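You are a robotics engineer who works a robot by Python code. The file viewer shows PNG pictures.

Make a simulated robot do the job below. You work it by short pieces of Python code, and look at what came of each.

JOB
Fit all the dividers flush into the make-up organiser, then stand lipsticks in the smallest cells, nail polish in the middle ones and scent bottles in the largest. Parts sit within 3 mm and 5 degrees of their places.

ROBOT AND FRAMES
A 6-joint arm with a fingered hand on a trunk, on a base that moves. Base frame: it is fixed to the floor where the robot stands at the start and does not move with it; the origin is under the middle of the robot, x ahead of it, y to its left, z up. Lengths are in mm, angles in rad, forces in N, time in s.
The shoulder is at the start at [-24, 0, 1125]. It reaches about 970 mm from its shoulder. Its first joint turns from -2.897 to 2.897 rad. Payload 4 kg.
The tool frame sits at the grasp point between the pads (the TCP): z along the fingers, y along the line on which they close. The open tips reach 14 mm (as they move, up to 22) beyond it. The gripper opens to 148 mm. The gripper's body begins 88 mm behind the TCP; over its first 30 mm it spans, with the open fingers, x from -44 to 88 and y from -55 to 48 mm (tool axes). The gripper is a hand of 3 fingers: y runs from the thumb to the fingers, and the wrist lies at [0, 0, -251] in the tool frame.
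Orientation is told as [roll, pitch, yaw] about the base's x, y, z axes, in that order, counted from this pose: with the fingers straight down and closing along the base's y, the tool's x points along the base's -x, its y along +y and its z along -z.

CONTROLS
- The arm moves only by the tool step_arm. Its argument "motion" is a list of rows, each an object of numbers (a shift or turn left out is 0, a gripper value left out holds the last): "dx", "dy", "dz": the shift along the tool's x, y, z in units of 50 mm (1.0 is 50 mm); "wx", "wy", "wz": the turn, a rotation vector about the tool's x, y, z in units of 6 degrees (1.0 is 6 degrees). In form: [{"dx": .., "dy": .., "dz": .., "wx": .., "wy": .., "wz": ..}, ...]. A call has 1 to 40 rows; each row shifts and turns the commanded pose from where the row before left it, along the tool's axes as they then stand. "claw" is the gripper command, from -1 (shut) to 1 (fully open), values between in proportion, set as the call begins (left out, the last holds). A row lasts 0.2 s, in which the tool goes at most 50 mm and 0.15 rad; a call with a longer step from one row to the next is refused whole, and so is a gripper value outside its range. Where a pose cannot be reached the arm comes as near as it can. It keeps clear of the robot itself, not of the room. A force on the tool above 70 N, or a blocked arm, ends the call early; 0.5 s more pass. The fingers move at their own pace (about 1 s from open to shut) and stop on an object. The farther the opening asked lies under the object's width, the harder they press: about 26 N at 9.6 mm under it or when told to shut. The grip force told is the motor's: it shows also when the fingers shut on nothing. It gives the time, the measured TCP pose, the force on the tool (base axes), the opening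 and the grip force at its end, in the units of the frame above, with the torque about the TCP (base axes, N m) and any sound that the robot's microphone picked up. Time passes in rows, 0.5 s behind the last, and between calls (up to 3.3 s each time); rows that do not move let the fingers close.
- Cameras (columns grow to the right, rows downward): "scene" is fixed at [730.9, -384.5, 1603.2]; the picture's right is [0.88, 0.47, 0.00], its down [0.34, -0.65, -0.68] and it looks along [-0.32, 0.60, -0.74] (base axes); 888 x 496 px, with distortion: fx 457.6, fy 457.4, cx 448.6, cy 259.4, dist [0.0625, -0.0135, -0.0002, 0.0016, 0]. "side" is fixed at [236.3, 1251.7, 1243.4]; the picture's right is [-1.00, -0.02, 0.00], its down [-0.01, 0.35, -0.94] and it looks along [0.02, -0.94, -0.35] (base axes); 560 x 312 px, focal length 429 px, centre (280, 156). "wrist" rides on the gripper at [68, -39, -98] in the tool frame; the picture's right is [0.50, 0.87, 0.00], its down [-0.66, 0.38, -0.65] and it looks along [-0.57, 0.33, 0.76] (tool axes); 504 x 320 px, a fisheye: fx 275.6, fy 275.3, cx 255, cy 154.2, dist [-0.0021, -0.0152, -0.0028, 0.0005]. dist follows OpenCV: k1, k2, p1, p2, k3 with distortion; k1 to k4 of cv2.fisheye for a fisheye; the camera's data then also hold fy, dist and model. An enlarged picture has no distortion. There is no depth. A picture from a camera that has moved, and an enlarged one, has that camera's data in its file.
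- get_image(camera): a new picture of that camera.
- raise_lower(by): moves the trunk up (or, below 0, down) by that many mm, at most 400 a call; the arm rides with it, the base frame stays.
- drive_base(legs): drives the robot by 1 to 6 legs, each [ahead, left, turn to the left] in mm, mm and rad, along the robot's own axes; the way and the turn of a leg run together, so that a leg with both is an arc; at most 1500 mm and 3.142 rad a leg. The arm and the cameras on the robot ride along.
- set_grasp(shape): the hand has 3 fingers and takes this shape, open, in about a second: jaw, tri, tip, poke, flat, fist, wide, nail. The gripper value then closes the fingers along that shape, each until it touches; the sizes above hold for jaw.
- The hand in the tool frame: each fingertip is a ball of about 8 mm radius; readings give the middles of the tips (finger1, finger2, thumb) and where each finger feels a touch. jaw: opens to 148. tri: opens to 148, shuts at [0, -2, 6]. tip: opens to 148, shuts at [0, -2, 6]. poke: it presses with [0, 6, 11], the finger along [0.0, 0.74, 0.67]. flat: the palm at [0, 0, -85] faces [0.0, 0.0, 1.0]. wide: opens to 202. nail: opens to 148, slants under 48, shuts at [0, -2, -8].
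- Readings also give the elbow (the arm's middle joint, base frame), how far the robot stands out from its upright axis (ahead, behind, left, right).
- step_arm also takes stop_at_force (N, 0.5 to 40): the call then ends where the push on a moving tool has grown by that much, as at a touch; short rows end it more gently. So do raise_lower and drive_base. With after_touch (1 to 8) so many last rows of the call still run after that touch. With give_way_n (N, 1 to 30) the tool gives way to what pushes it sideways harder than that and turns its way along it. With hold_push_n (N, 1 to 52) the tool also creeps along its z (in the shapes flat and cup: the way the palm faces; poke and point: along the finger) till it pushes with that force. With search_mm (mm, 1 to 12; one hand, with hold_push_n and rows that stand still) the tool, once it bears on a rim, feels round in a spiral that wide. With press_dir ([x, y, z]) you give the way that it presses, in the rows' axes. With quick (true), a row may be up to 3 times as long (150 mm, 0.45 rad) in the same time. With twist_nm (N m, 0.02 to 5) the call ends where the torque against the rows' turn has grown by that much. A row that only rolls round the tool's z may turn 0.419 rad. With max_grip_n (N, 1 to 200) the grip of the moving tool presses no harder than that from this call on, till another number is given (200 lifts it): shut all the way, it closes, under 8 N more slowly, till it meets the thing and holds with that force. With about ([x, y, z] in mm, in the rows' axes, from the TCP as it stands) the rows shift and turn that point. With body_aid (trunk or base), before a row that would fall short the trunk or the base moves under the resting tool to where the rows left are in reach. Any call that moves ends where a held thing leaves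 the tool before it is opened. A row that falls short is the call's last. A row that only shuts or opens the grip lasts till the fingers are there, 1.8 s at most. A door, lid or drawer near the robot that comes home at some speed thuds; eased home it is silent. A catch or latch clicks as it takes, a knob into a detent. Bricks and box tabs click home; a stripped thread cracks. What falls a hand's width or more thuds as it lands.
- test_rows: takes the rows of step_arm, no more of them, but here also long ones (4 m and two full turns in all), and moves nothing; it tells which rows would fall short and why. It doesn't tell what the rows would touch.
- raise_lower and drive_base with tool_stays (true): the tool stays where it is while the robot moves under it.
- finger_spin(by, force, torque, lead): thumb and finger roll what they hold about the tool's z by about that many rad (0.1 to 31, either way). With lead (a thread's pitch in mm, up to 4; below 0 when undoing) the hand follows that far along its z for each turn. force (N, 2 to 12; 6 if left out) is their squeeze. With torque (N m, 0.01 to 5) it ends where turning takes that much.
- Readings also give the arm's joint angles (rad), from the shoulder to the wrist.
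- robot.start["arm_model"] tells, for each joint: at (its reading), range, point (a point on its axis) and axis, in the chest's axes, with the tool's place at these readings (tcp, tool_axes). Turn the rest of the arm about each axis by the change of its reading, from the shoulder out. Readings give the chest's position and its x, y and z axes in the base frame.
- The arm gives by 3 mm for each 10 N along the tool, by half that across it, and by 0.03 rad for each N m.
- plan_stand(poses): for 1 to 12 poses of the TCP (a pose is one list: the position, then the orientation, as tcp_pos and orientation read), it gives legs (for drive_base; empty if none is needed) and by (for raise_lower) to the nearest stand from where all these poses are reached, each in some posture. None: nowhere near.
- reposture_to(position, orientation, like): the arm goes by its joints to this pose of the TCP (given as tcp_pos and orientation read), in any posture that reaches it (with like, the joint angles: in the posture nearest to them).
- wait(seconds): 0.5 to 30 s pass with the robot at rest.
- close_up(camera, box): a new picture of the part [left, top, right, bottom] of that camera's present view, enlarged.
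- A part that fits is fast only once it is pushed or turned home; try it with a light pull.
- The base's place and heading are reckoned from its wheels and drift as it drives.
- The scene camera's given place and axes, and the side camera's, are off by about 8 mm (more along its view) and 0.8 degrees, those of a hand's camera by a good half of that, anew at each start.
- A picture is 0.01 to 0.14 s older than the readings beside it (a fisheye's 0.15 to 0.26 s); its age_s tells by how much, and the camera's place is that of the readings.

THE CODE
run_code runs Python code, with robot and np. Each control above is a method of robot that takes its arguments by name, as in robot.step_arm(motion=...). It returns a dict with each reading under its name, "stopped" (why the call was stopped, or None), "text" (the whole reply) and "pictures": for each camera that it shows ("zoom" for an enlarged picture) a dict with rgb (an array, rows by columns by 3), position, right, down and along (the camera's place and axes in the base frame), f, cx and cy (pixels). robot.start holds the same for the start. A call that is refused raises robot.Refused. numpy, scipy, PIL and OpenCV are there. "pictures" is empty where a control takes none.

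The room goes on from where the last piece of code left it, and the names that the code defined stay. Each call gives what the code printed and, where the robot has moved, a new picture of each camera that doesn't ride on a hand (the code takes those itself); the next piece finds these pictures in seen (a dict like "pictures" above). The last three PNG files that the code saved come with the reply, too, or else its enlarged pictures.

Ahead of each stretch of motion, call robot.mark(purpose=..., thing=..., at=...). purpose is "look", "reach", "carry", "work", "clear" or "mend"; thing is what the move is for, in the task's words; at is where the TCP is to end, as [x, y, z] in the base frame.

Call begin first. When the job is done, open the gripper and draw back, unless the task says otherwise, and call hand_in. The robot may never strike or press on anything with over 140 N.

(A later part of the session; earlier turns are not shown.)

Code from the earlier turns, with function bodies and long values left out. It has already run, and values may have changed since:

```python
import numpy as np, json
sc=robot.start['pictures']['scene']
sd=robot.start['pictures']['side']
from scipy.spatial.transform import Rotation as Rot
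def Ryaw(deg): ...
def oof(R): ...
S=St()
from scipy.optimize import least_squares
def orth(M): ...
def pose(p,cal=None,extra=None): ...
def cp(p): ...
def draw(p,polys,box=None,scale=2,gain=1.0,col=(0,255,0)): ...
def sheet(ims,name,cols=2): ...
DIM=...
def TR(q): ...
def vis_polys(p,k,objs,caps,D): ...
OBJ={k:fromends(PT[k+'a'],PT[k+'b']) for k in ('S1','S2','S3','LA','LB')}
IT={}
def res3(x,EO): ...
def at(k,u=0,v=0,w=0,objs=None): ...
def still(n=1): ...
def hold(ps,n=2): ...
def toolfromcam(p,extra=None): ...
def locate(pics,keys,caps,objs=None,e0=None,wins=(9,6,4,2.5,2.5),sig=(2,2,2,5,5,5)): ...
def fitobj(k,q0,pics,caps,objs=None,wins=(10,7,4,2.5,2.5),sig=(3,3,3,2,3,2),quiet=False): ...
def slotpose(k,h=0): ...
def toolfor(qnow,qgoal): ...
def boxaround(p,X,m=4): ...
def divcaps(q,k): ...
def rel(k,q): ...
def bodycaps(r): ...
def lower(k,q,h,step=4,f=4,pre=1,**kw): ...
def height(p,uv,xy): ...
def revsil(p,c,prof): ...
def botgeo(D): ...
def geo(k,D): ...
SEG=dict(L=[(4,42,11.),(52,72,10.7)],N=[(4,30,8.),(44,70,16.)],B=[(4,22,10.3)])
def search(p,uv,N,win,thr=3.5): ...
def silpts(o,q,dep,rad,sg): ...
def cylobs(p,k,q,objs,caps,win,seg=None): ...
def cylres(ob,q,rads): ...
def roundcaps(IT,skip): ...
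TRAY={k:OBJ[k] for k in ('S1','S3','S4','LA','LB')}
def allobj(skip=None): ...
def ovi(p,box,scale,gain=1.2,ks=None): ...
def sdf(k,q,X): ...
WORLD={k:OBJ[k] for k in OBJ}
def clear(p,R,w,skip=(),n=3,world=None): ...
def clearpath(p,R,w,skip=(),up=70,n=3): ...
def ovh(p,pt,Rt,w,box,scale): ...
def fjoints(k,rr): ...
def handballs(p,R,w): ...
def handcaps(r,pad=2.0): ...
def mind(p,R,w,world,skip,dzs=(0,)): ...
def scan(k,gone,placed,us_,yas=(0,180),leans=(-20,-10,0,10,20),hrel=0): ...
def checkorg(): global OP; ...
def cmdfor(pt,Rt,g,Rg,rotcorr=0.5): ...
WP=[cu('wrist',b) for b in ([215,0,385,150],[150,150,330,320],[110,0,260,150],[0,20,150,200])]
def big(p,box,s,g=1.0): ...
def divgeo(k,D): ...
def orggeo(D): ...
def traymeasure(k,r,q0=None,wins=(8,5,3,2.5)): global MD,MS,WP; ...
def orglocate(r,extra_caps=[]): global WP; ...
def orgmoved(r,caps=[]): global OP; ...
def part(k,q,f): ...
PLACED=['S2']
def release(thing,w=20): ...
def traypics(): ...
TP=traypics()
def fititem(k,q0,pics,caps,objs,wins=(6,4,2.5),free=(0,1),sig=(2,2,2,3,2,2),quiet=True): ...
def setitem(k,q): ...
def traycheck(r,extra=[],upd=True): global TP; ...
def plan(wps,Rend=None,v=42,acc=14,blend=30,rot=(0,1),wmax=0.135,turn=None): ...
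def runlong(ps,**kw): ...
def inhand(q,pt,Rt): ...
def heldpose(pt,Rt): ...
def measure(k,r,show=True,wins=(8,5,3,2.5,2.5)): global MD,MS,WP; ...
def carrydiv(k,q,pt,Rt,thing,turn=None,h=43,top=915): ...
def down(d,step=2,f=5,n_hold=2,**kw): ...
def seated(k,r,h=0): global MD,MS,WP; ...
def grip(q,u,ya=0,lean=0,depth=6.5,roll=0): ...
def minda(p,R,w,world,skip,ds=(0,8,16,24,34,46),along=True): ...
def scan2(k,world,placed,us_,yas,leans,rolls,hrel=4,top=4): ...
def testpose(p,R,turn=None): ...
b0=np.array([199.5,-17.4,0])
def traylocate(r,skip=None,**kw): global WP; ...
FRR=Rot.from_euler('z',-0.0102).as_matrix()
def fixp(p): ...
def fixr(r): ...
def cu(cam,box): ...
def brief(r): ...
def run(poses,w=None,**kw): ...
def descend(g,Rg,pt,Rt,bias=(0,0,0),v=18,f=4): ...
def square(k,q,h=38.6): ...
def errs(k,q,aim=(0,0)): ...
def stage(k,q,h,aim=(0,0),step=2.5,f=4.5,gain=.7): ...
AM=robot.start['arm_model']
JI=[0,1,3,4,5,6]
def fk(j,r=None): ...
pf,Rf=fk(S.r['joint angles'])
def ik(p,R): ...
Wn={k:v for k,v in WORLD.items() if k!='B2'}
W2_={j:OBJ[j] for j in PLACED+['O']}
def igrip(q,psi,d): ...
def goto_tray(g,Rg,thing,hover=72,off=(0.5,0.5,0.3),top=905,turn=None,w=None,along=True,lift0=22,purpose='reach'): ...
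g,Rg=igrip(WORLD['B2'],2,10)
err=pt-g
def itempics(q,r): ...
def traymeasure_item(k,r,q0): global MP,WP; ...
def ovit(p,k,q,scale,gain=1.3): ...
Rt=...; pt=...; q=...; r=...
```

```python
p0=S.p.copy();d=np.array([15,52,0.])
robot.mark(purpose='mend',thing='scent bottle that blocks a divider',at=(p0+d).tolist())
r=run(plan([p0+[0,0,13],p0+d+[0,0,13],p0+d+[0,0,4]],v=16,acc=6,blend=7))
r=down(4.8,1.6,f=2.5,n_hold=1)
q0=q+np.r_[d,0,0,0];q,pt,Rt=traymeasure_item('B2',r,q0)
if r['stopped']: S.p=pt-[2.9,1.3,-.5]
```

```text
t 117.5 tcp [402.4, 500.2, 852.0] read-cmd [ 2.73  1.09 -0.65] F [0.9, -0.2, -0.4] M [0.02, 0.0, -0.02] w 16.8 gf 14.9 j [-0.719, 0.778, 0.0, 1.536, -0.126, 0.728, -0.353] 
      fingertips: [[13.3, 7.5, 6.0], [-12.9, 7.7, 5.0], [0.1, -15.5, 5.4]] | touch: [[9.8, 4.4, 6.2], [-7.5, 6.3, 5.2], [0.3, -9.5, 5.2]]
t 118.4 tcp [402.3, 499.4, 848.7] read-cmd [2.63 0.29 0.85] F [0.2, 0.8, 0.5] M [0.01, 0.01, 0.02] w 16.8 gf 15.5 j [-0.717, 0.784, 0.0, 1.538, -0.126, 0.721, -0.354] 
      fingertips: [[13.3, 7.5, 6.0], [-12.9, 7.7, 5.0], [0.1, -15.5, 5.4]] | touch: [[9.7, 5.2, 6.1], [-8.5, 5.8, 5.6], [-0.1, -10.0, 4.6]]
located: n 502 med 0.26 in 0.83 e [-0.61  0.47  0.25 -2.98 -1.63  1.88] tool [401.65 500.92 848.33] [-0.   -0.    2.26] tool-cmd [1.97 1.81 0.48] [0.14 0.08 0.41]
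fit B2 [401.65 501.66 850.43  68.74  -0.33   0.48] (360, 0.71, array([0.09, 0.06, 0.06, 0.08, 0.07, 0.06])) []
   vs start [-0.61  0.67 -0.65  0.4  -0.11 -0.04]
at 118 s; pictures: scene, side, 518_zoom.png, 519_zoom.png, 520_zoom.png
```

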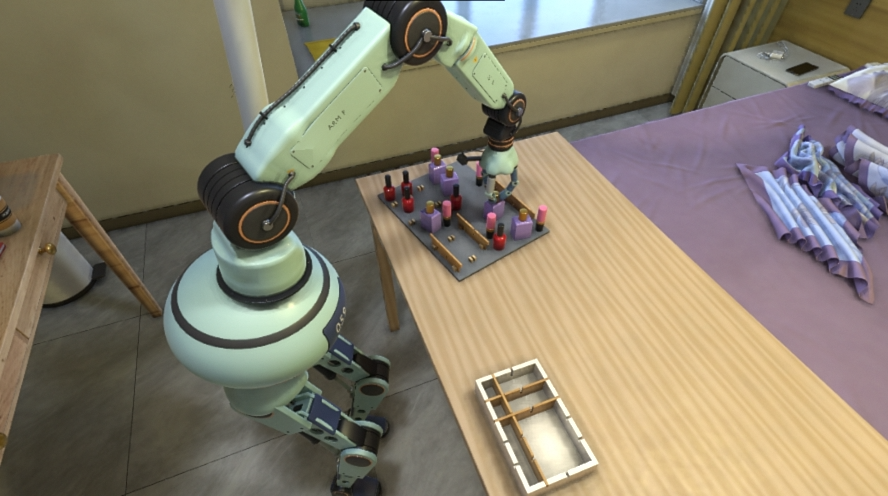

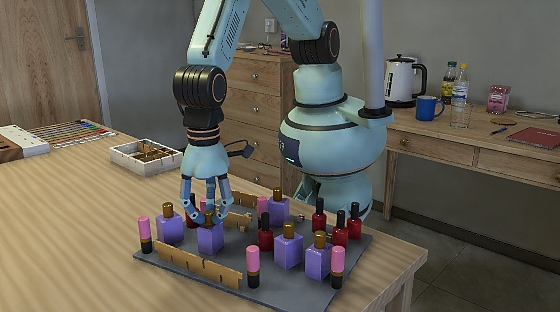

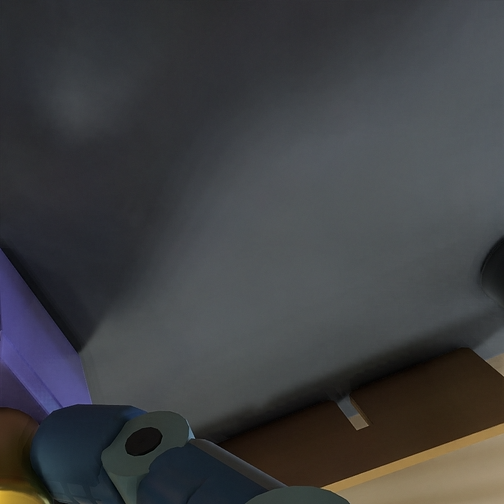

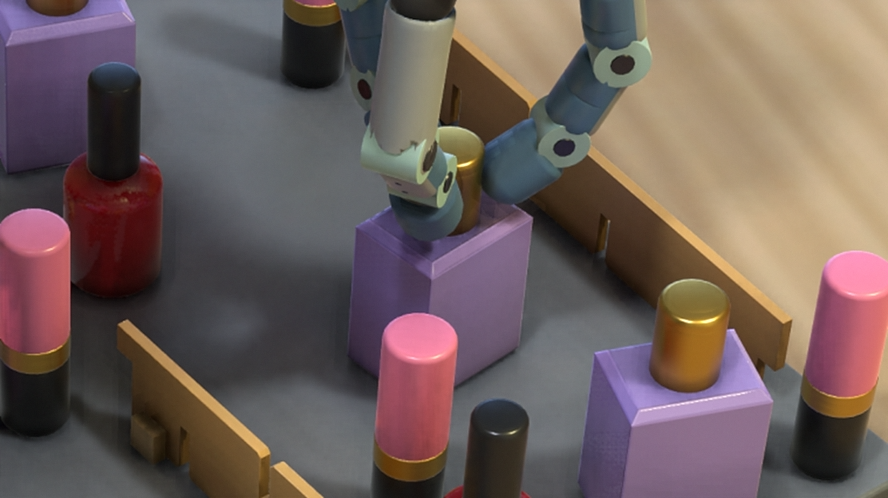

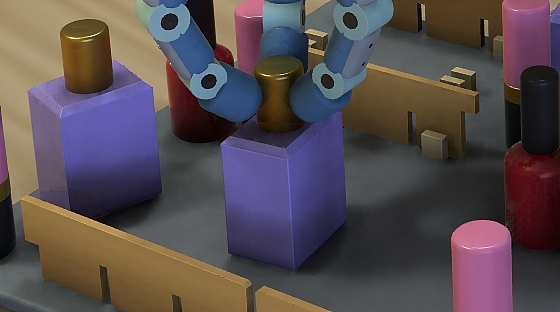

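```python
setitem('B2',np.r_[q[:2],851.2,q[3],0,0])
r=release('scent bottle that blocks a divider',34)
r=run(plan([S.p+[0,0,26]],acc=14))
g,Rg=grip(OBJ['S3'],16,0,-11.5,6.3,5)
hv=g-[2.2,1.0,0]+[0,0,70]
ps=hold(plan([S.p+[0,0,14],hv+[0,0,14],hv],Rg,rot=(4,6),blend=10,acc=11),3)
robot.mark(purpose='reach',thing='second short divider with one notch up and one down',at=g.tolist())
r=runlong(ps,w=21)
pt,Rt=traylocate(r);traycheck(r,WP)
for k in ('N1','L1'):
    ex_=[cu('wrist',b) for b in ([190,120,330,260],)]
    for p in ex_: p['extra']=WP[0]['extra']
    pics=TP+WP+ex_;qq,info=fititem(k,WORLD[k],pics,[handcaps(r)+bodycaps(r)+roundcaps(IT,k)]*len(pics),allobj(k),wins=(4,2.5),quiet=False)
sheet([ovi(p,None,1.3,1.4,['N1','L1','B2']) for p in (WP[0],ex_[0])],'ov.png')
```

```text
t 119.4 tcp [402.2, 499.2, 848.4] read-cmd [2.53 0.09 0.55] F [0.4, 0.46, 0.3] M [0.02, -0.04, -0.01] w 35.5 gf 0.0 j [-0.717, 0.784, 0.0, 1.538, -0.126, 0.721, -0.354] 
      fingertips: [[22.7, 14.1, 5.3], [-22.0, 13.2, 5.0], [0.4, -25.3, 6.3]]
t 120.4 tcp [402.1, 498.7, 874.8] read-cmd [ 2.43 -0.41  0.95] F [0.0, 0.4, 0.0] M [0.02, -0.02, 0.01] w 35.5 gf 0.1 j [-0.723, 0.735, 0.0, 1.543, -0.12, 0.763, -0.358] 
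      fingertips: [[22.7, 14.1, 5.3], [-22.0, 13.2, 5.0], [0.4, -25.3, 6.3]]
t 122.7 tcp [398.5, 398.4, 873.0] read-cmd [ 2.35 -0.15  0.08] F [-0.23, -0.22, -0.13] M [-0.01, 0.02, -0.03] w 20.9 gf 0.0 j [-0.754, 0.55, 0.0, 1.986, -0.621, 0.518, 0.642] 
      fingertips: [[16.3, 9.4, 6.0], [-16.0, 8.8, 6.7], [0.3, -18.2, 5.9]]
located: n 1037 med 0.3 in 0.77 e [-0.54 -0.33 -1.16  1.58 -2.45  5.14] tool [397.34 399.91 872.66] [  5.26 -11.16 -27.46] tool-cmd [ 1.19  1.36 -0.26] [0.15 0.29 0.24]
L1 0.0,-0.0 n237 96% | L2 -0.0,0.2 n124 81% | L3 -0.3,2.3 n186 98% <<<< | L4 0.0,0.1 n310 84% | L5 0.0,0.3 n135 89% | N1 0.3,1.0 n237 73% | N2 -0.2,0.8 n224 89% | N3 -0.0,0.0 n152 91% | N4 0.0,-0.1 n168 83% | N5 -0.0,0.0 n123 92% | B1 -0.0,-0.0 n474 89% | B2 0.2,-0.8 n567 86% | B3 -0.1,-0.1 n646 77% | B4 -0.0,-0.0 n522 73% | B5 0.1,-0.3 n396 88%
fit N1 [459.81 405.57 843.4    0.     0.     0.  ] (237, 0.73, array([0.2 , 0.64])) [('scene', 56), ('scene', 53), ('scene', 28), ('side', 29), ('side', 29), ('side', 42)]
fit L1 [425.27 427.22 842.3    0.     0.     0.  ] (237, 0.96, array([0.13, 0.38])) [('scene', 55), ('scene', 55), ('scene', 52), ('side', 20), ('side', 20), ('side', 35)]
at 123 s; pictures: scene, side, ov.png
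```

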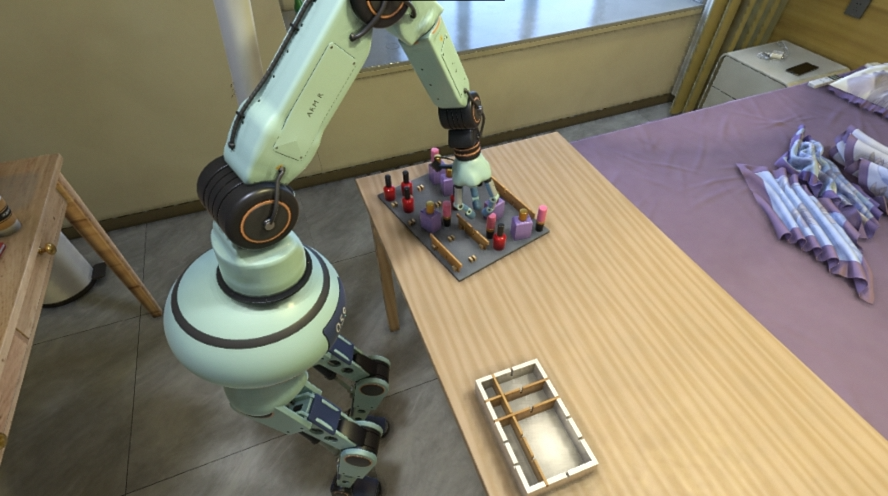

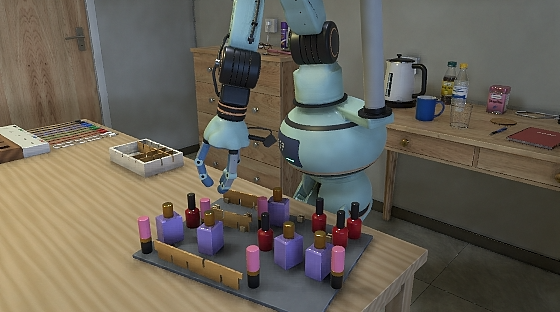

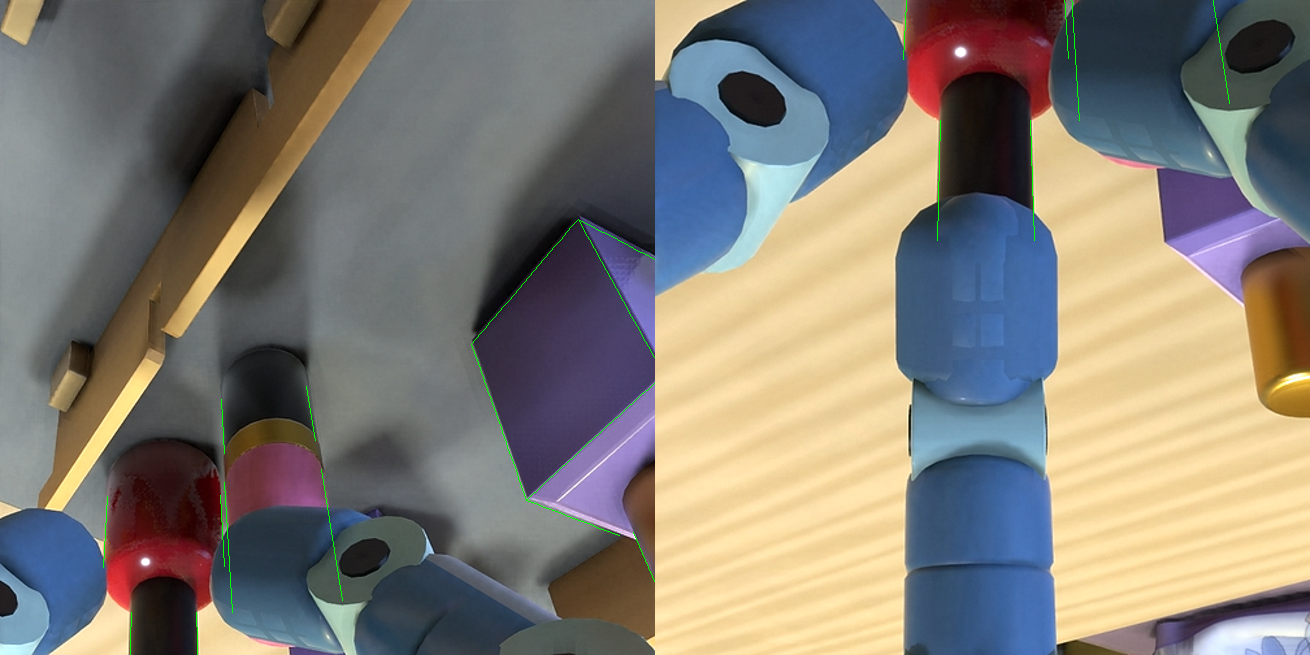

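```python
for u in (15,16,17): print(u,minda(*grip(OBJ['S3'],u,0,-11.5,6.3,5),21,WORLD,['S3'],along=False)[:3])
gc,Rc_=cmdfor(pt,Rt,g,Rg)
r=run(hold(plan([gc+[0,0,55],gc],Rc_,v=8,acc=5,rot=(0,.3),blend=8),2),stop_at_force=3)
pt,Rt=traylocate(r);c,R=TR(OBJ['S3']);err=(pt-g)@R;print('tool-goal',err,mind(pt,Rt,21,WORLD,[])[:3])
a=cu('scene',[440,190,520,260]);b=cu('side',[175,170,265,235])
```

```text
15 [(4.1, 'N1', 'f2.m'), (4.8, 'L1', 'f2.0'), (23.0, 'B3', 'cam')]
16 [(3.3, 'N1', 'f2.m'), (5.4, 'L1', 'f2.0'), (23.2, 'B3', 'cam')]
17 [(2.6, 'N1', 'f2.m'), (6.0, 'L1', 'f2.0'), (23.4, 'B3', 'cam')]
t 126.2 tcp [400.8, 399.2, 804.0] read-cmd [3.64 1.   0.82] F [-0.35, 0.32, -0.21] M [0.01, 0.0, -0.02] w 20.9 gf 0.0 j [-0.737, 0.712, 0.0, 1.958, -0.801, 0.41, 0.824] 
      fingertips: [[16.3, 9.4, 6.0], [-16.0, 8.8, 6.7], [0.3, -18.2, 5.9]]
located: n 563 med 0.2 in 0.9 e [-1.19  0.19  0.24  3.34 -0.09  2.08] tool [399.69 400.05 802.5 ] [  5.22 -11.16 -27.55] tool-cmd [ 2.53  1.85 -0.68] [0.19 0.44 0.26]
tool-goal [ 0.97  1.05 -0.41] [(1.7, 'N1', 'f2.m'), (2.7, 'S3', 'f2.0'), (5.0, 'L1', 'f2.0')]
at 126 s; pictures: scene, side, 544_zoom.png, 545_zoom.png, 546_zoom.png
```

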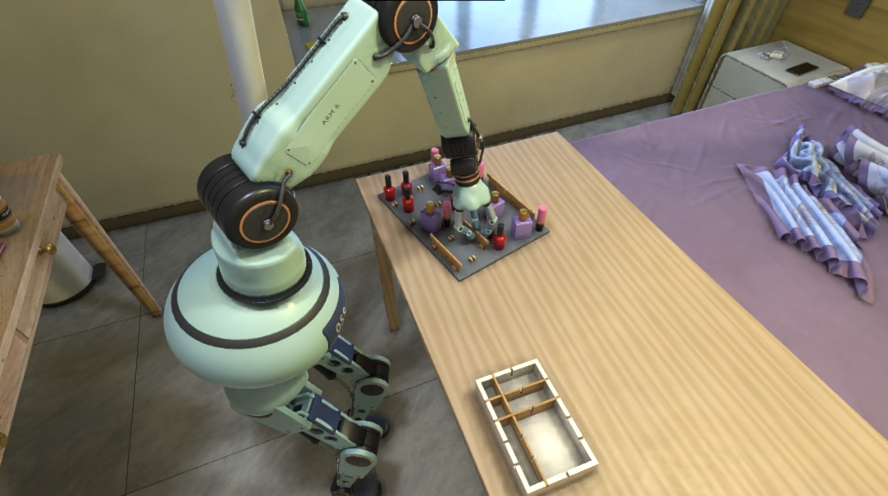

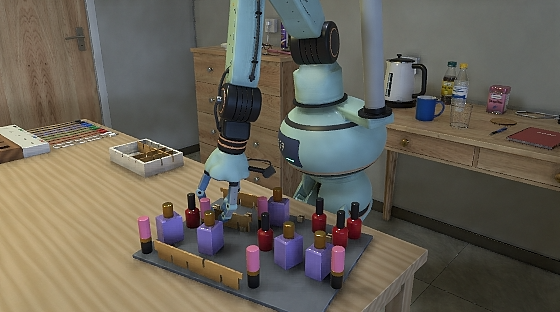

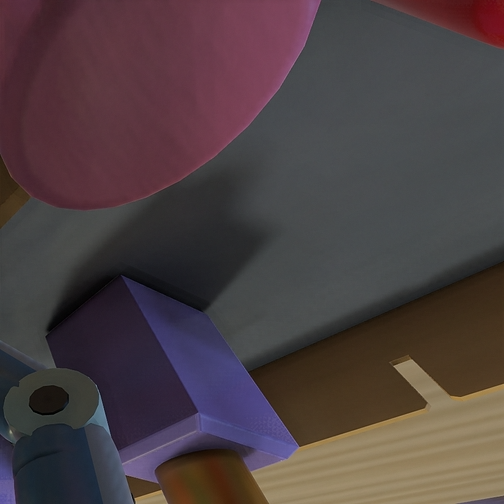

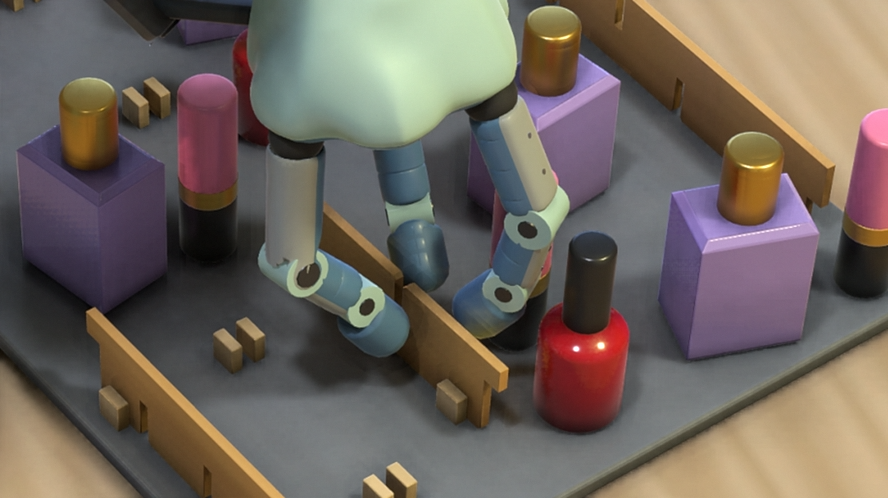

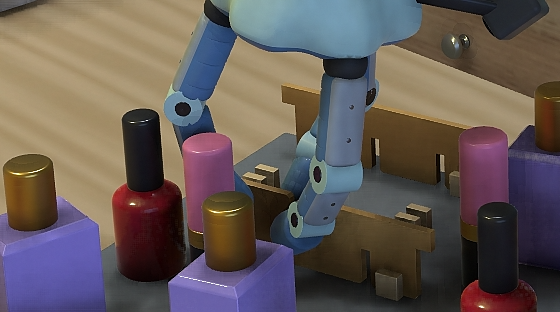

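```python
r=run(still(1),w=0,max_grip_n=14);r=run(still(1))
robot.mark(purpose='carry',thing='second short divider with one notch up and one down',at=[755,-25,845])
r=run(hold(plan([S.p+[0,0,18]],v=5,acc=3),2),stop_at_force=6)
q,pt,Rt=traymeasure('S3',r,OBJ['S3']+[0,0,19,0,5,-1],wins=(16,12,8,5,3,2.5))
print(minda(pt,Rt,4,WORLD,['S3'],along=False)[:3])
inhand(q,pt,Rt);qc=q.copy();qc[:3]+=(S.p-pt);pg,Rg=toolfor(qc,slotpose('S3',2));print(ik(pg,Rg),np.degrees(oof(Rg)))
```

```text
t 127.3 tcp [400.7, 399.1, 804.2] read-cmd [3.54 0.9  1.02] F [-0.06, 0.14, 0.14] M [-0.03, 0.0, -0.01] w 3.2 gf 8.6 j [-0.737, 0.712, 0.0, 1.96, -0.799, 0.41, 0.824] 
      fingertips: [[7.0, 5.3, 6.7], [-7.1, 4.8, 5.9], [0.1, -12.6, 6.2]] | touch: [-, [-4.1, 0.8, 6.6], [-0.1, -7.5, 7.1]]
t 127.9 tcp [399.3, 397.9, 803.1] read-cmd [ 2.14 -0.3  -0.08] F [-0.38, -0.94, -0.11] M [-0.03, 0.04, -0.02] w 1.5 gf 14.1 j [-0.737, 0.712, 0.0, 1.96, -0.799, 0.41, 0.822] 
      fingertips: [[6.1, 3.4, 6.3], [-5.9, 4.8, 5.7], [-0.3, -10.5, 6.3]] | touch: [[2.9, 2.7, 5.4], [-2.6, 1.8, 4.8], [0.3, -4.6, 7.0]]
t 129.5 tcp [399.8, 398.5, 821.4] read-cmd [2.64 0.3  0.22] F [-0.04, 0.23, -0.13] M [0.01, 0.0, -0.02] w 2.0 gf 14.1 j [-0.74, 0.667, 0.0, 1.97, -0.75, 0.435, 0.773] 
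      fingertips: [[6.2, 3.4, 5.0], [-6.2, 4.5, 5.1], [-0.3, -10.5, 6.3]] | touch: [[2.8, 1.0, 5.0], [-3.4, 0.7, 5.2], [0.0, -6.6, 5.9]]
located: n 239 med 0.13 in 0.95 e [-0.54 -0.7   0.63  3.96  8.17 -2.52] tool [399.28 400.07 821.46] [  5.09 -10.73 -27.68] tool-cmd [2.12 1.87 0.28] [0.07 0.87 0.13]
fit S3 [383.51 403.69 820.17 -25.51   5.11  -0.53] [('wrist', 120, 0.29), ('wrist', 24, 0.4), ('wrist', 8, 0.53), ('scene', 88, 0.61), ('side', 124, 0.33)] sd [0.03 0.03 0.03 0.03 0.05 0.05]
   vs start [-0.72  0.17 19.06  1.17  5.11 -0.53]
[(4.9, 'L1', 'f2.0'), (14.2, 'N1', 'f2.1'), (42.7, 'B3', 'cam')]
[ 0.51  0.81  0.    1.64  0.47  0.49 -2.85] [ -0.21 -11.23  47.38]
at 130 s; pictures: scene, side, ov.png
```

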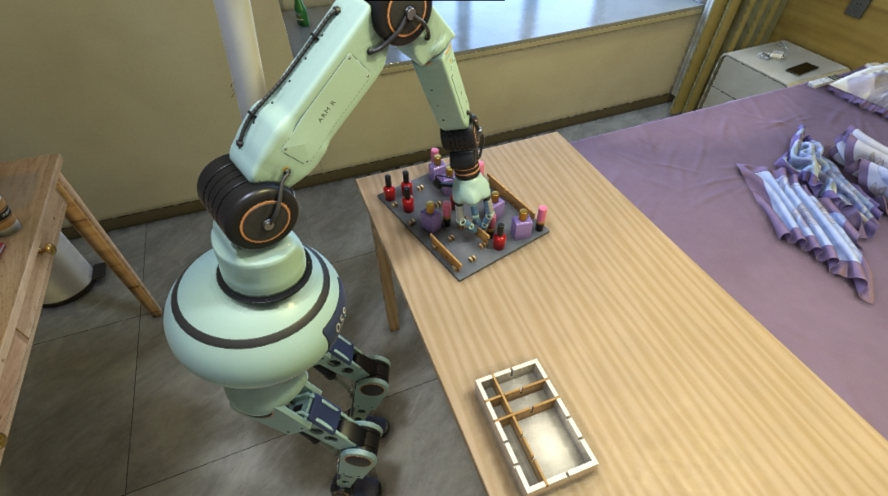

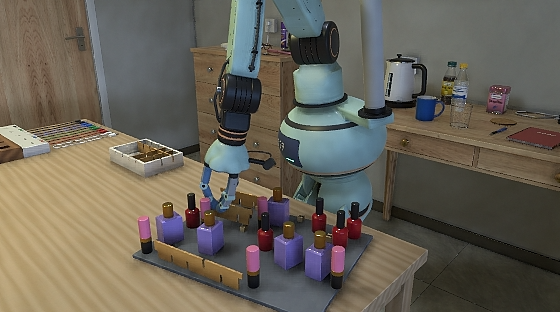

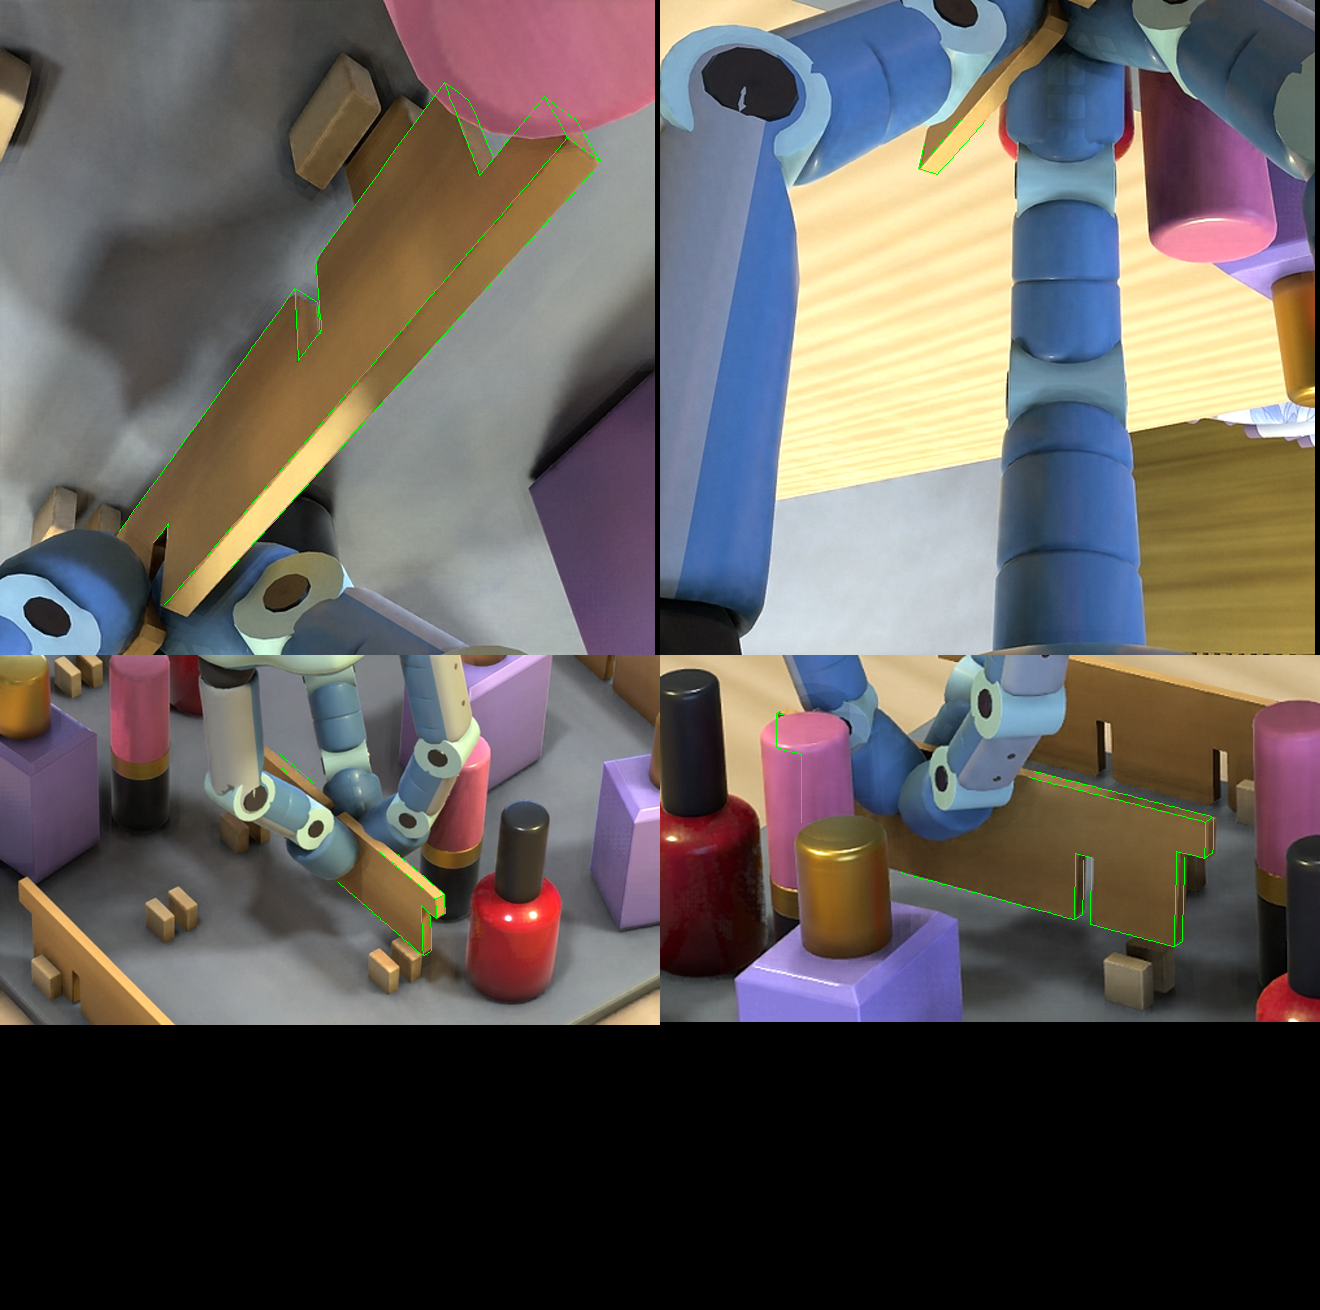

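```python
OFF_O=np.array([3.8,1.5,-3.9])
ps=carrydiv('S3',q,pt,Rt,'second short divider with one notch up and one down',h=42)
r=runlong(ps);del TRAY['S3'];del WORLD['S3']
q=measure('S3',r,wins=(12,8,5,3,2.5,2.5));print(errs('S3',q))
```

```text
28 [748.9  -27.62 847.85] [ -0.21 -11.23  47.38]
t 135.4 tcp [751.6, -27.3, 843.8] read-cmd [ 2.7   0.32 -4.05] F [-0.15, -0.07, -0.37] M [0.0, -0.02, 0.0] w 2.5 gf 14.1 j [0.515, 0.733, 0.0, 1.649, 0.417, 0.559, -2.803] 
      fingertips: [[5.4, 4.2, 5.1], [-6.1, 4.0, 4.8], [-0.2, -11.4, 5.3]] | touch: [[3.1, -0.3, 5.7], [-3.8, 0.3, 5.5], [0.5, -6.1, 6.8]]
located: n 1002 med 0.29 in 0.85 e [ 1.61 -0.96 -0.34  0.39  4.34  0.8 ] tool [753.19 -26.29 843.99] [  0.05 -11.09  47.48] tool-cmd [ 4.29  1.33 -3.86] [0.25 0.14 0.09]
fit S3 [746.72 -41.13 843.27  49.65   2.    -0.35] [('wrist', 148, 0.29), ('wrist', 26, 0.42), ('wrist', 7, 0.14), ('wrist', 51, 0.36), ('scene', 31, 0.24), ('side', 164, 0.28)] sd [0.02 0.02 0.02 0.02 0.04 0.03]
   vs in-hand guess [ 1.23 -0.58  0.32  0.9   1.85  0.39]
   in slot frame: centre [ 0.59 -1.81 42.14] angles [ 0.97  2.   -0.35] lower corners [-57.    -1.53   5.82] [58.56  0.43  6.52]
(np.float64(0.7228287669834748), np.float64(-2.5131089539560723), np.float64(-0.408535376132035))
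at 135 s; pictures: scene, side, ov.png
```

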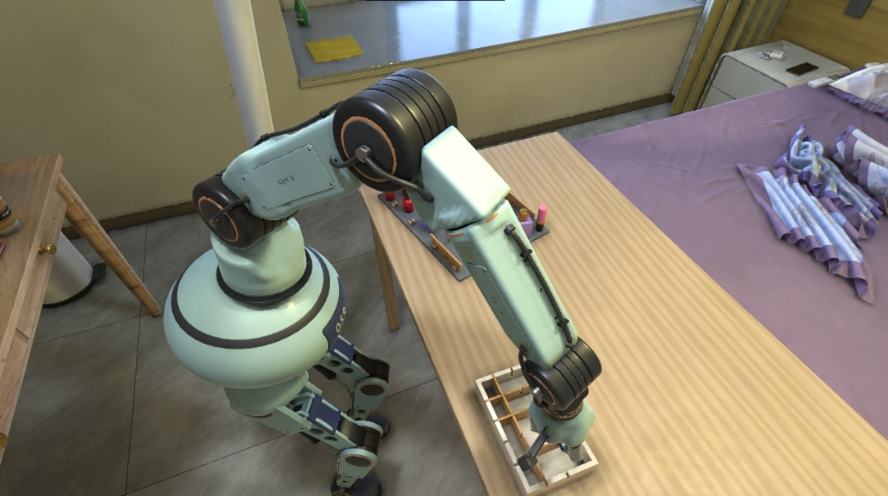

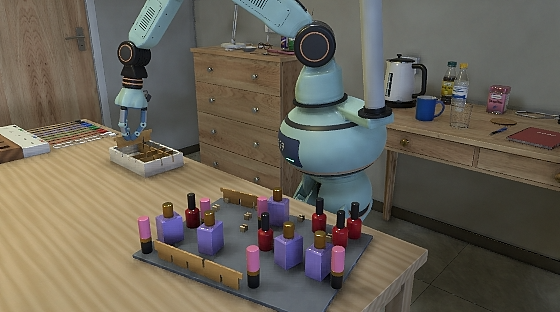

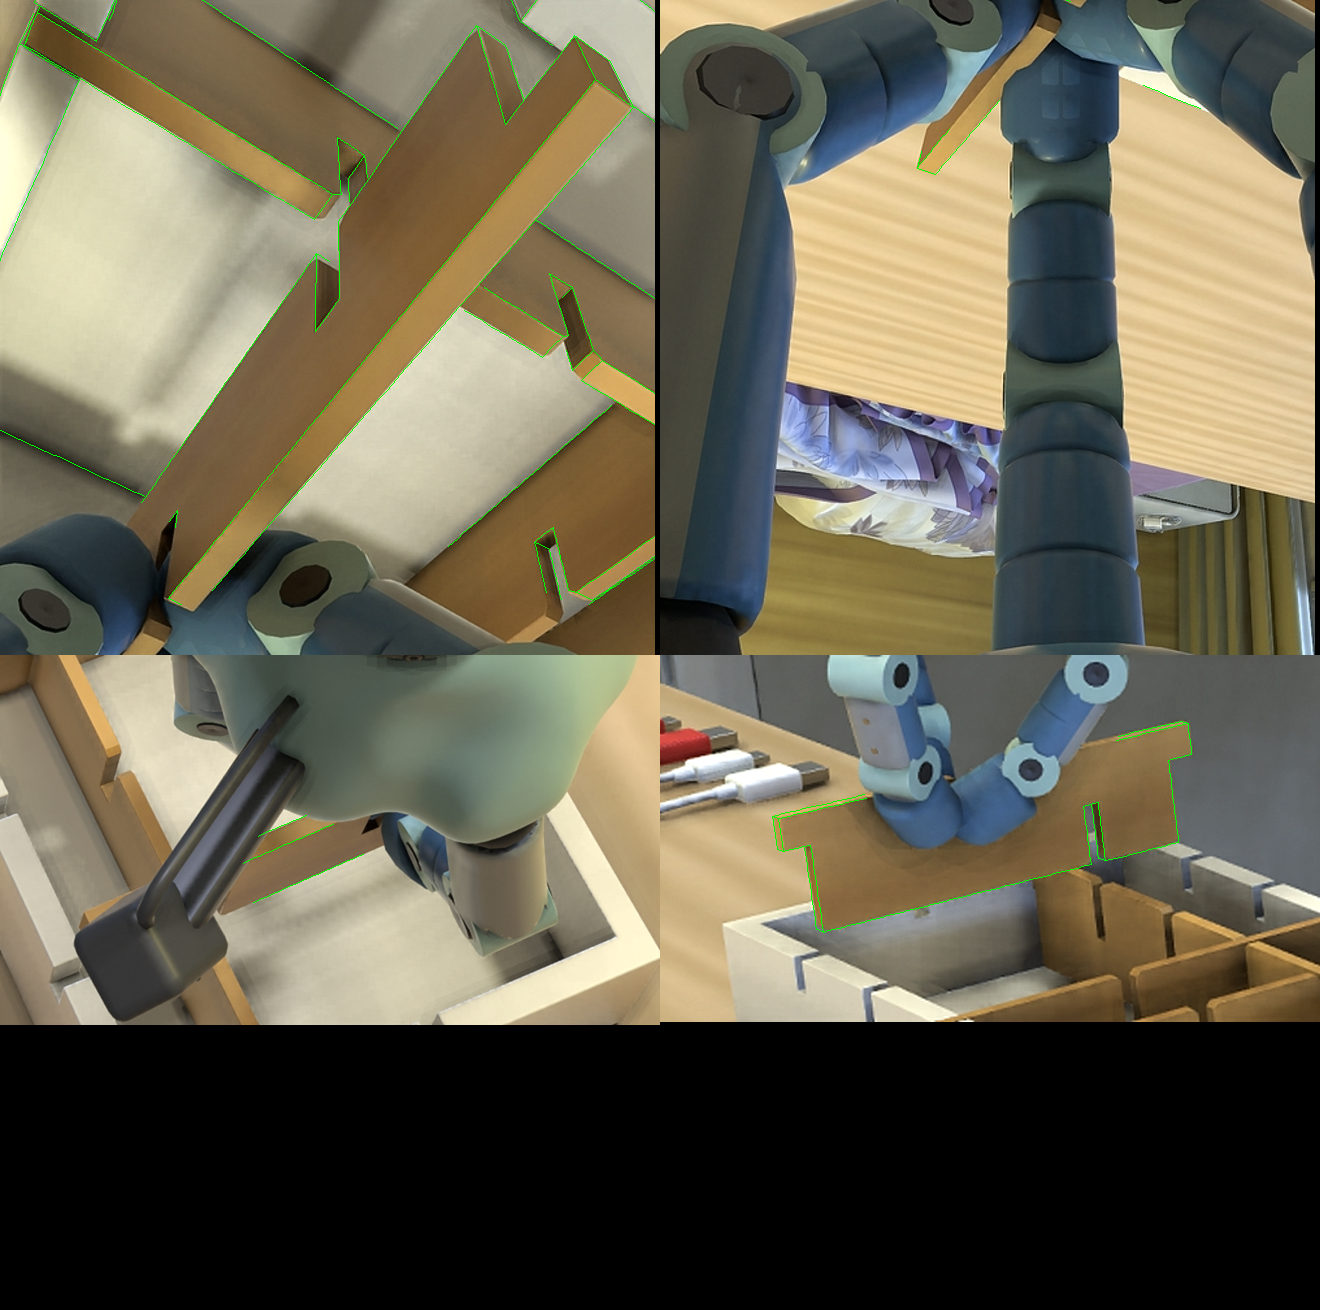

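```python
r,q=square('S3',q);e=errs('S3',q);print(e)
if abs(e[0])<.9:
    r,q,e=stage('S3',q,19.6,aim=(.1,-.08),step=3)
```

```text
t 136.5 tcp [752.8, -26.6, 839.4] read-cmd [ 5.51  0.18 -4.59] F [0.48, 0.06, -0.14] M [-0.01, 0.04, 0.01] w 1.6 gf 13.9 j [0.503, 0.73, 0.0, 1.679, 0.407, 0.503, -2.78] 
      fingertips: [[5.4, 4.2, 5.1], [-6.0, 2.5, 5.9], [-0.2, -11.4, 5.3]] | touch: [[2.2, -0.8, 6.4], [-3.7, -0.5, 6.4], [0.1, -6.3, 6.3]]
located: n 945 med 0.3 in 0.9 e [-0.18 -0.62 -0.16  1.01  1.89 -0.91] tool [751.87 -26.01 839.4 ] [ -1.8  -11.13  46.97] tool-cmd [ 4.59  0.77 -4.58] [ 0.45 -0.18  0.17]
fit S3 [745.3  -40.59 838.59  48.47   0.01   0.21] [('wrist', 141, 0.24), ('wrist', 24, 0.23), ('wrist', 7, 0.27), ('wrist', 49, 0.3), ('scene', 46, 0.34), ('side', 164, 0.2)] sd [0.02 0.02 0.02 0.02 0.04 0.03]
   vs in-hand guess [ 0.1   0.18 -0.25 -0.32 -0.17  0.54]
   in slot frame: centre [ 0.05 -0.38 37.46] angles [-0.2   0.01  0.21] lower corners [-57.86  -0.17   1.67] [57.71 -0.57  1.25]
(np.float64(-0.034799815056035334), np.float64(-0.16141632268161404), np.float64(-0.5904094737097814))
t 138.5 tcp [751.3, -25.4, 822.5] read-cmd [ 4.19  1.21 -3.63] F [0.11, 0.22, 0.0] M [-0.02, 0.01, -0.04] w 1.7 gf 13.9 j [0.501, 0.763, 0.0, 1.676, 0.428, 0.475, -2.803] 
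      fingertips: [[5.4, 4.2, 5.1], [-6.0, 2.5, 5.9], [-0.2, -11.4, 5.3]] | touch: [[3.0, -1.5, 5.5], [-4.3, 0.4, 7.0], [-0.4, -6.4, 5.6]]
located: n 848 med 0.32 in 0.87 e [ 0.98 -0.04 -0.21  1.81  0.86  0.57] tool [751.2  -25.16 822.27] [ -1.81 -11.07  47.01] tool-cmd [ 4.09  1.45 -3.86] [ 0.44 -0.12  0.03]
fit S3 [744.59 -39.72 821.48  48.45  -0.08   0.22] [('wrist', 133, 0.32), ('wrist', 22, 0.06), ('wrist', 8, 0.4), ('wrist', 44, 0.35), ('scene', 48, 0.54), ('side', 117, 0.21)] sd [0.02 0.02 0.03 0.02 0.04 0.03]
   vs in-hand guess [-0.04  0.03  0.01 -0.07 -0.08 -0.05]
   in slot frame: centre [ 0.24  0.73 20.35] angles [-0.22 -0.08  0.22] lower corners [-57.68   0.91 -15.43] [ 57.9    0.45 -15.86]
   errs u, v ends [0.05 1.04 0.55]
at 139 s; pictures: scene, side, 587_zoom.png, 588_zoom.png, 589_zoom.png
```

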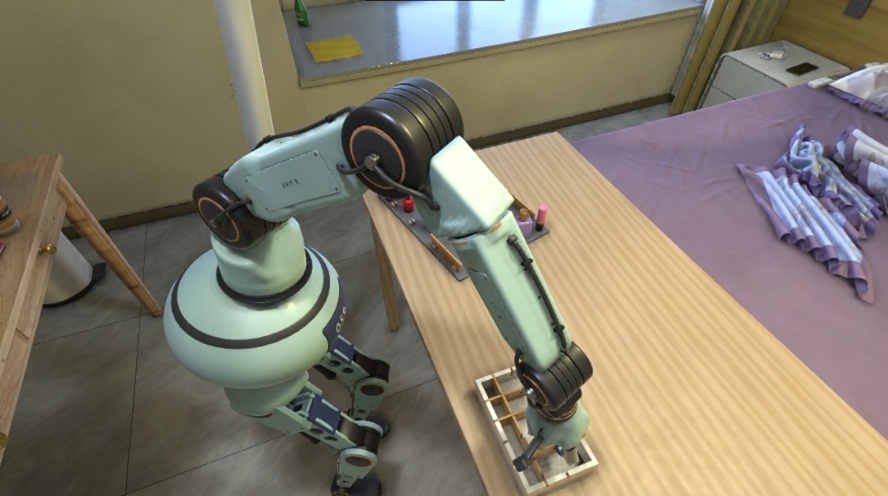

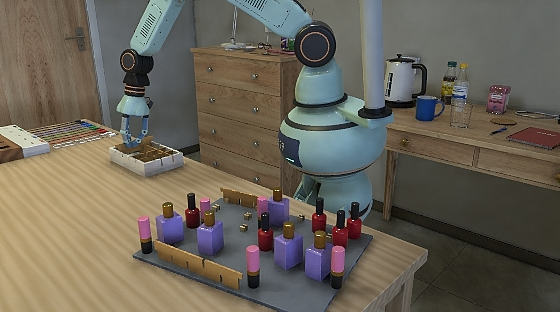

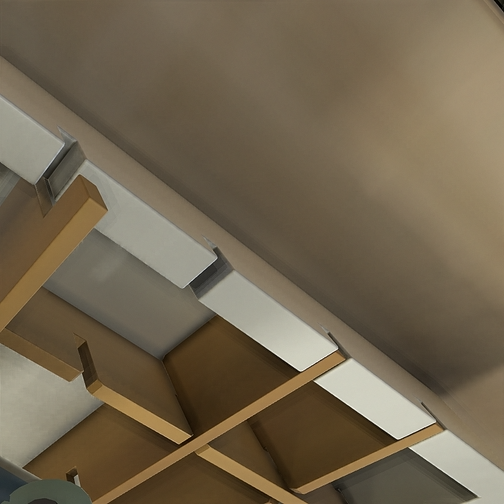

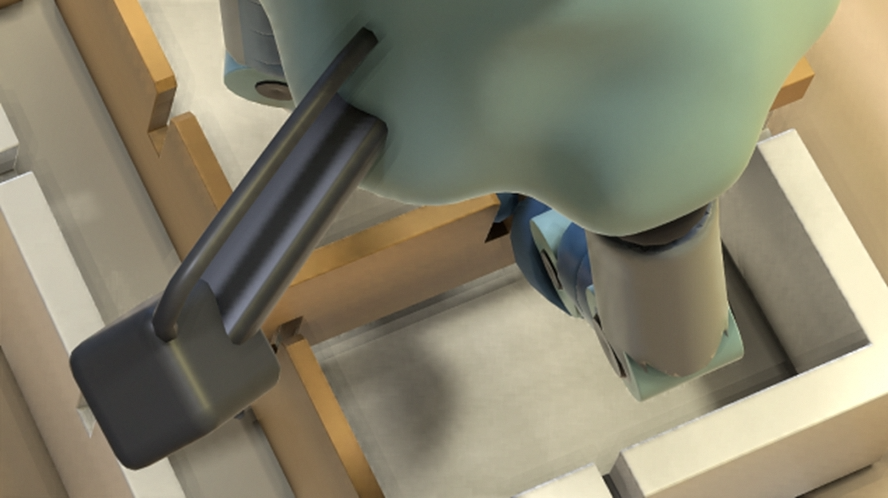

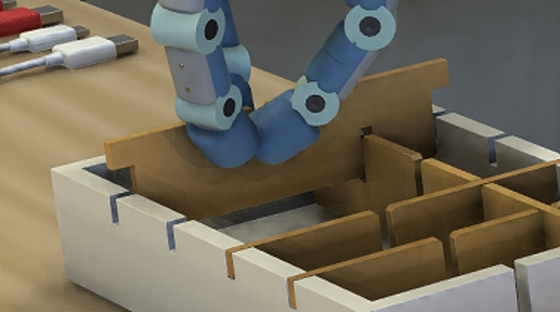

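```python
def nudge(k,q,du,dv,h,step=1.8,f=4.5,lead=True):
    c,R=TR(slotpose(k));H=q[2]-OBJ['O'][2]-h;n=max(1,int(np.ceil(abs(H)/step)));p0=S.p+R@[du,dv,0]
    ps=([(p0,S.R)] if lead and np.hypot(du,dv)>.25 else [])+[(p0-[0,0,H*(i+1)/n],S.R) for i in range(n)]
    r=run(hold(ps,2),stop_at_force=f);q=measure(k,r,show=False)
    if r['stopped']: S.p=S.tool[0]-OFF_O
    e=errs(k,q);print('   errs u, v ends',np.round(e,2),'h',round(q[2]-OBJ['O'][2],1));return r,q,e
r,q,e=nudge('S3',q,0,-.75,18.4)
vc=e[1]*.75+e[2]*.25
if not r['stopped'] and abs(vc+.08)<.45 and abs(e[0]-.1)<.45:
    r,q,e=nudge('S3',q,0,0,11.3)
```

```text
t 139.7 tcp [751.3, -25.5, 819.8] read-cmd [ 3.63  1.61 -4.37] F [-0.07, 0.08, 0.09] M [-0.03, 0.0, -0.02] w 1.6 gf 14.2 j [0.501, 0.77, 0.0, 1.672, 0.431, 0.473, -2.806] 
      fingertips: [[5.4, 4.2, 5.1], [-6.0, 2.5, 5.9], [-0.2, -11.4, 5.3]] | touch: [[3.1, -1.4, 6.6], [-3.6, -0.7, 5.5], [-0.2, -5.5, 6.1]]
located: n 752 med 0.33 in 0.91 e [ 1.63 -0.78 -0.66  0.59  4.59  0.83] tool [751.82 -26.15 819.57] [ -1.81 -11.06  46.96] tool-cmd [ 4.14  0.96 -4.6 ] [ 0.44 -0.1  -0.02]
fit S3 [745.07 -40.72 818.8   48.37  -0.05   0.08] [('wrist', 130, 0.17), ('wrist', 19, 0.37), ('wrist', 10, 0.13), ('wrist', 41, 0.36), ('scene', 57, 0.46), ('side', 116, 0.29)] sd [0.02 0.03 0.03 0.02 0.04 0.04]
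   vs in-hand guess [-0.12 -0.03  0.01 -0.03  0.02 -0.15]
   in slot frame: centre [-0.19 -0.3  17.68] angles [-0.3  -0.05  0.08] lower corners [-58.03  -0.03 -18.24] [ 57.55  -0.64 -18.41]
   errs u, v ends [-0.23  0.02 -0.63] h 17.7
t 141.1 tcp [751.1, -25.9, 813.2] read-cmd [ 3.43  1.21 -4.59] F [-0.13, -0.23, -0.07] M [0.0, -0.01, 0.0] w 1.6 gf 14.1 j [0.499, 0.78, 0.0, 1.67, 0.438, 0.463, -2.813] 
      fingertips: [[5.4, 4.2, 5.1], [-6.0, 2.5, 5.9], [-0.2, -11.4, 5.3]] | touch: [[3.2, -1.6, 5.9], [-4.0, -0.2, 6.6], [0.4, -5.9, 5.7]]
located: n 783 med 0.29 in 0.89 e [ 1.19 -0.28 -0.86  2.16  2.86 -0.56] tool [751.46 -25.16 813.14] [ -1.77 -11.07  47.01] tool-cmd [ 3.79  1.95 -4.65] [ 0.49 -0.12  0.04]
fit S3 [744.77 -39.91 812.76  48.53   0.     0.13] [('wrist', 112, 0.4), ('wrist', 25, 0.52), ('wrist', 8, 0.07), ('wrist', 37, 0.46), ('scene', 50, 0.37), ('side', 105, 0.24)] sd [0.02 0.02 0.03 0.02 0.04 0.03]
   vs in-hand guess [ 0.04 -0.17  0.39  0.09  0.01  0.06]
   in slot frame: centre [ 0.22  0.47 11.63] angles [-0.15  0.    0.13] lower corners [-57.65   0.61 -24.24] [ 57.93   0.32 -24.5 ]
   errs u, v ends [0.16 0.62 0.31] h 11.6
at 141 s; pictures: scene, side, 608_zoom.png, 609_zoom.png, 610_zoom.png
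```

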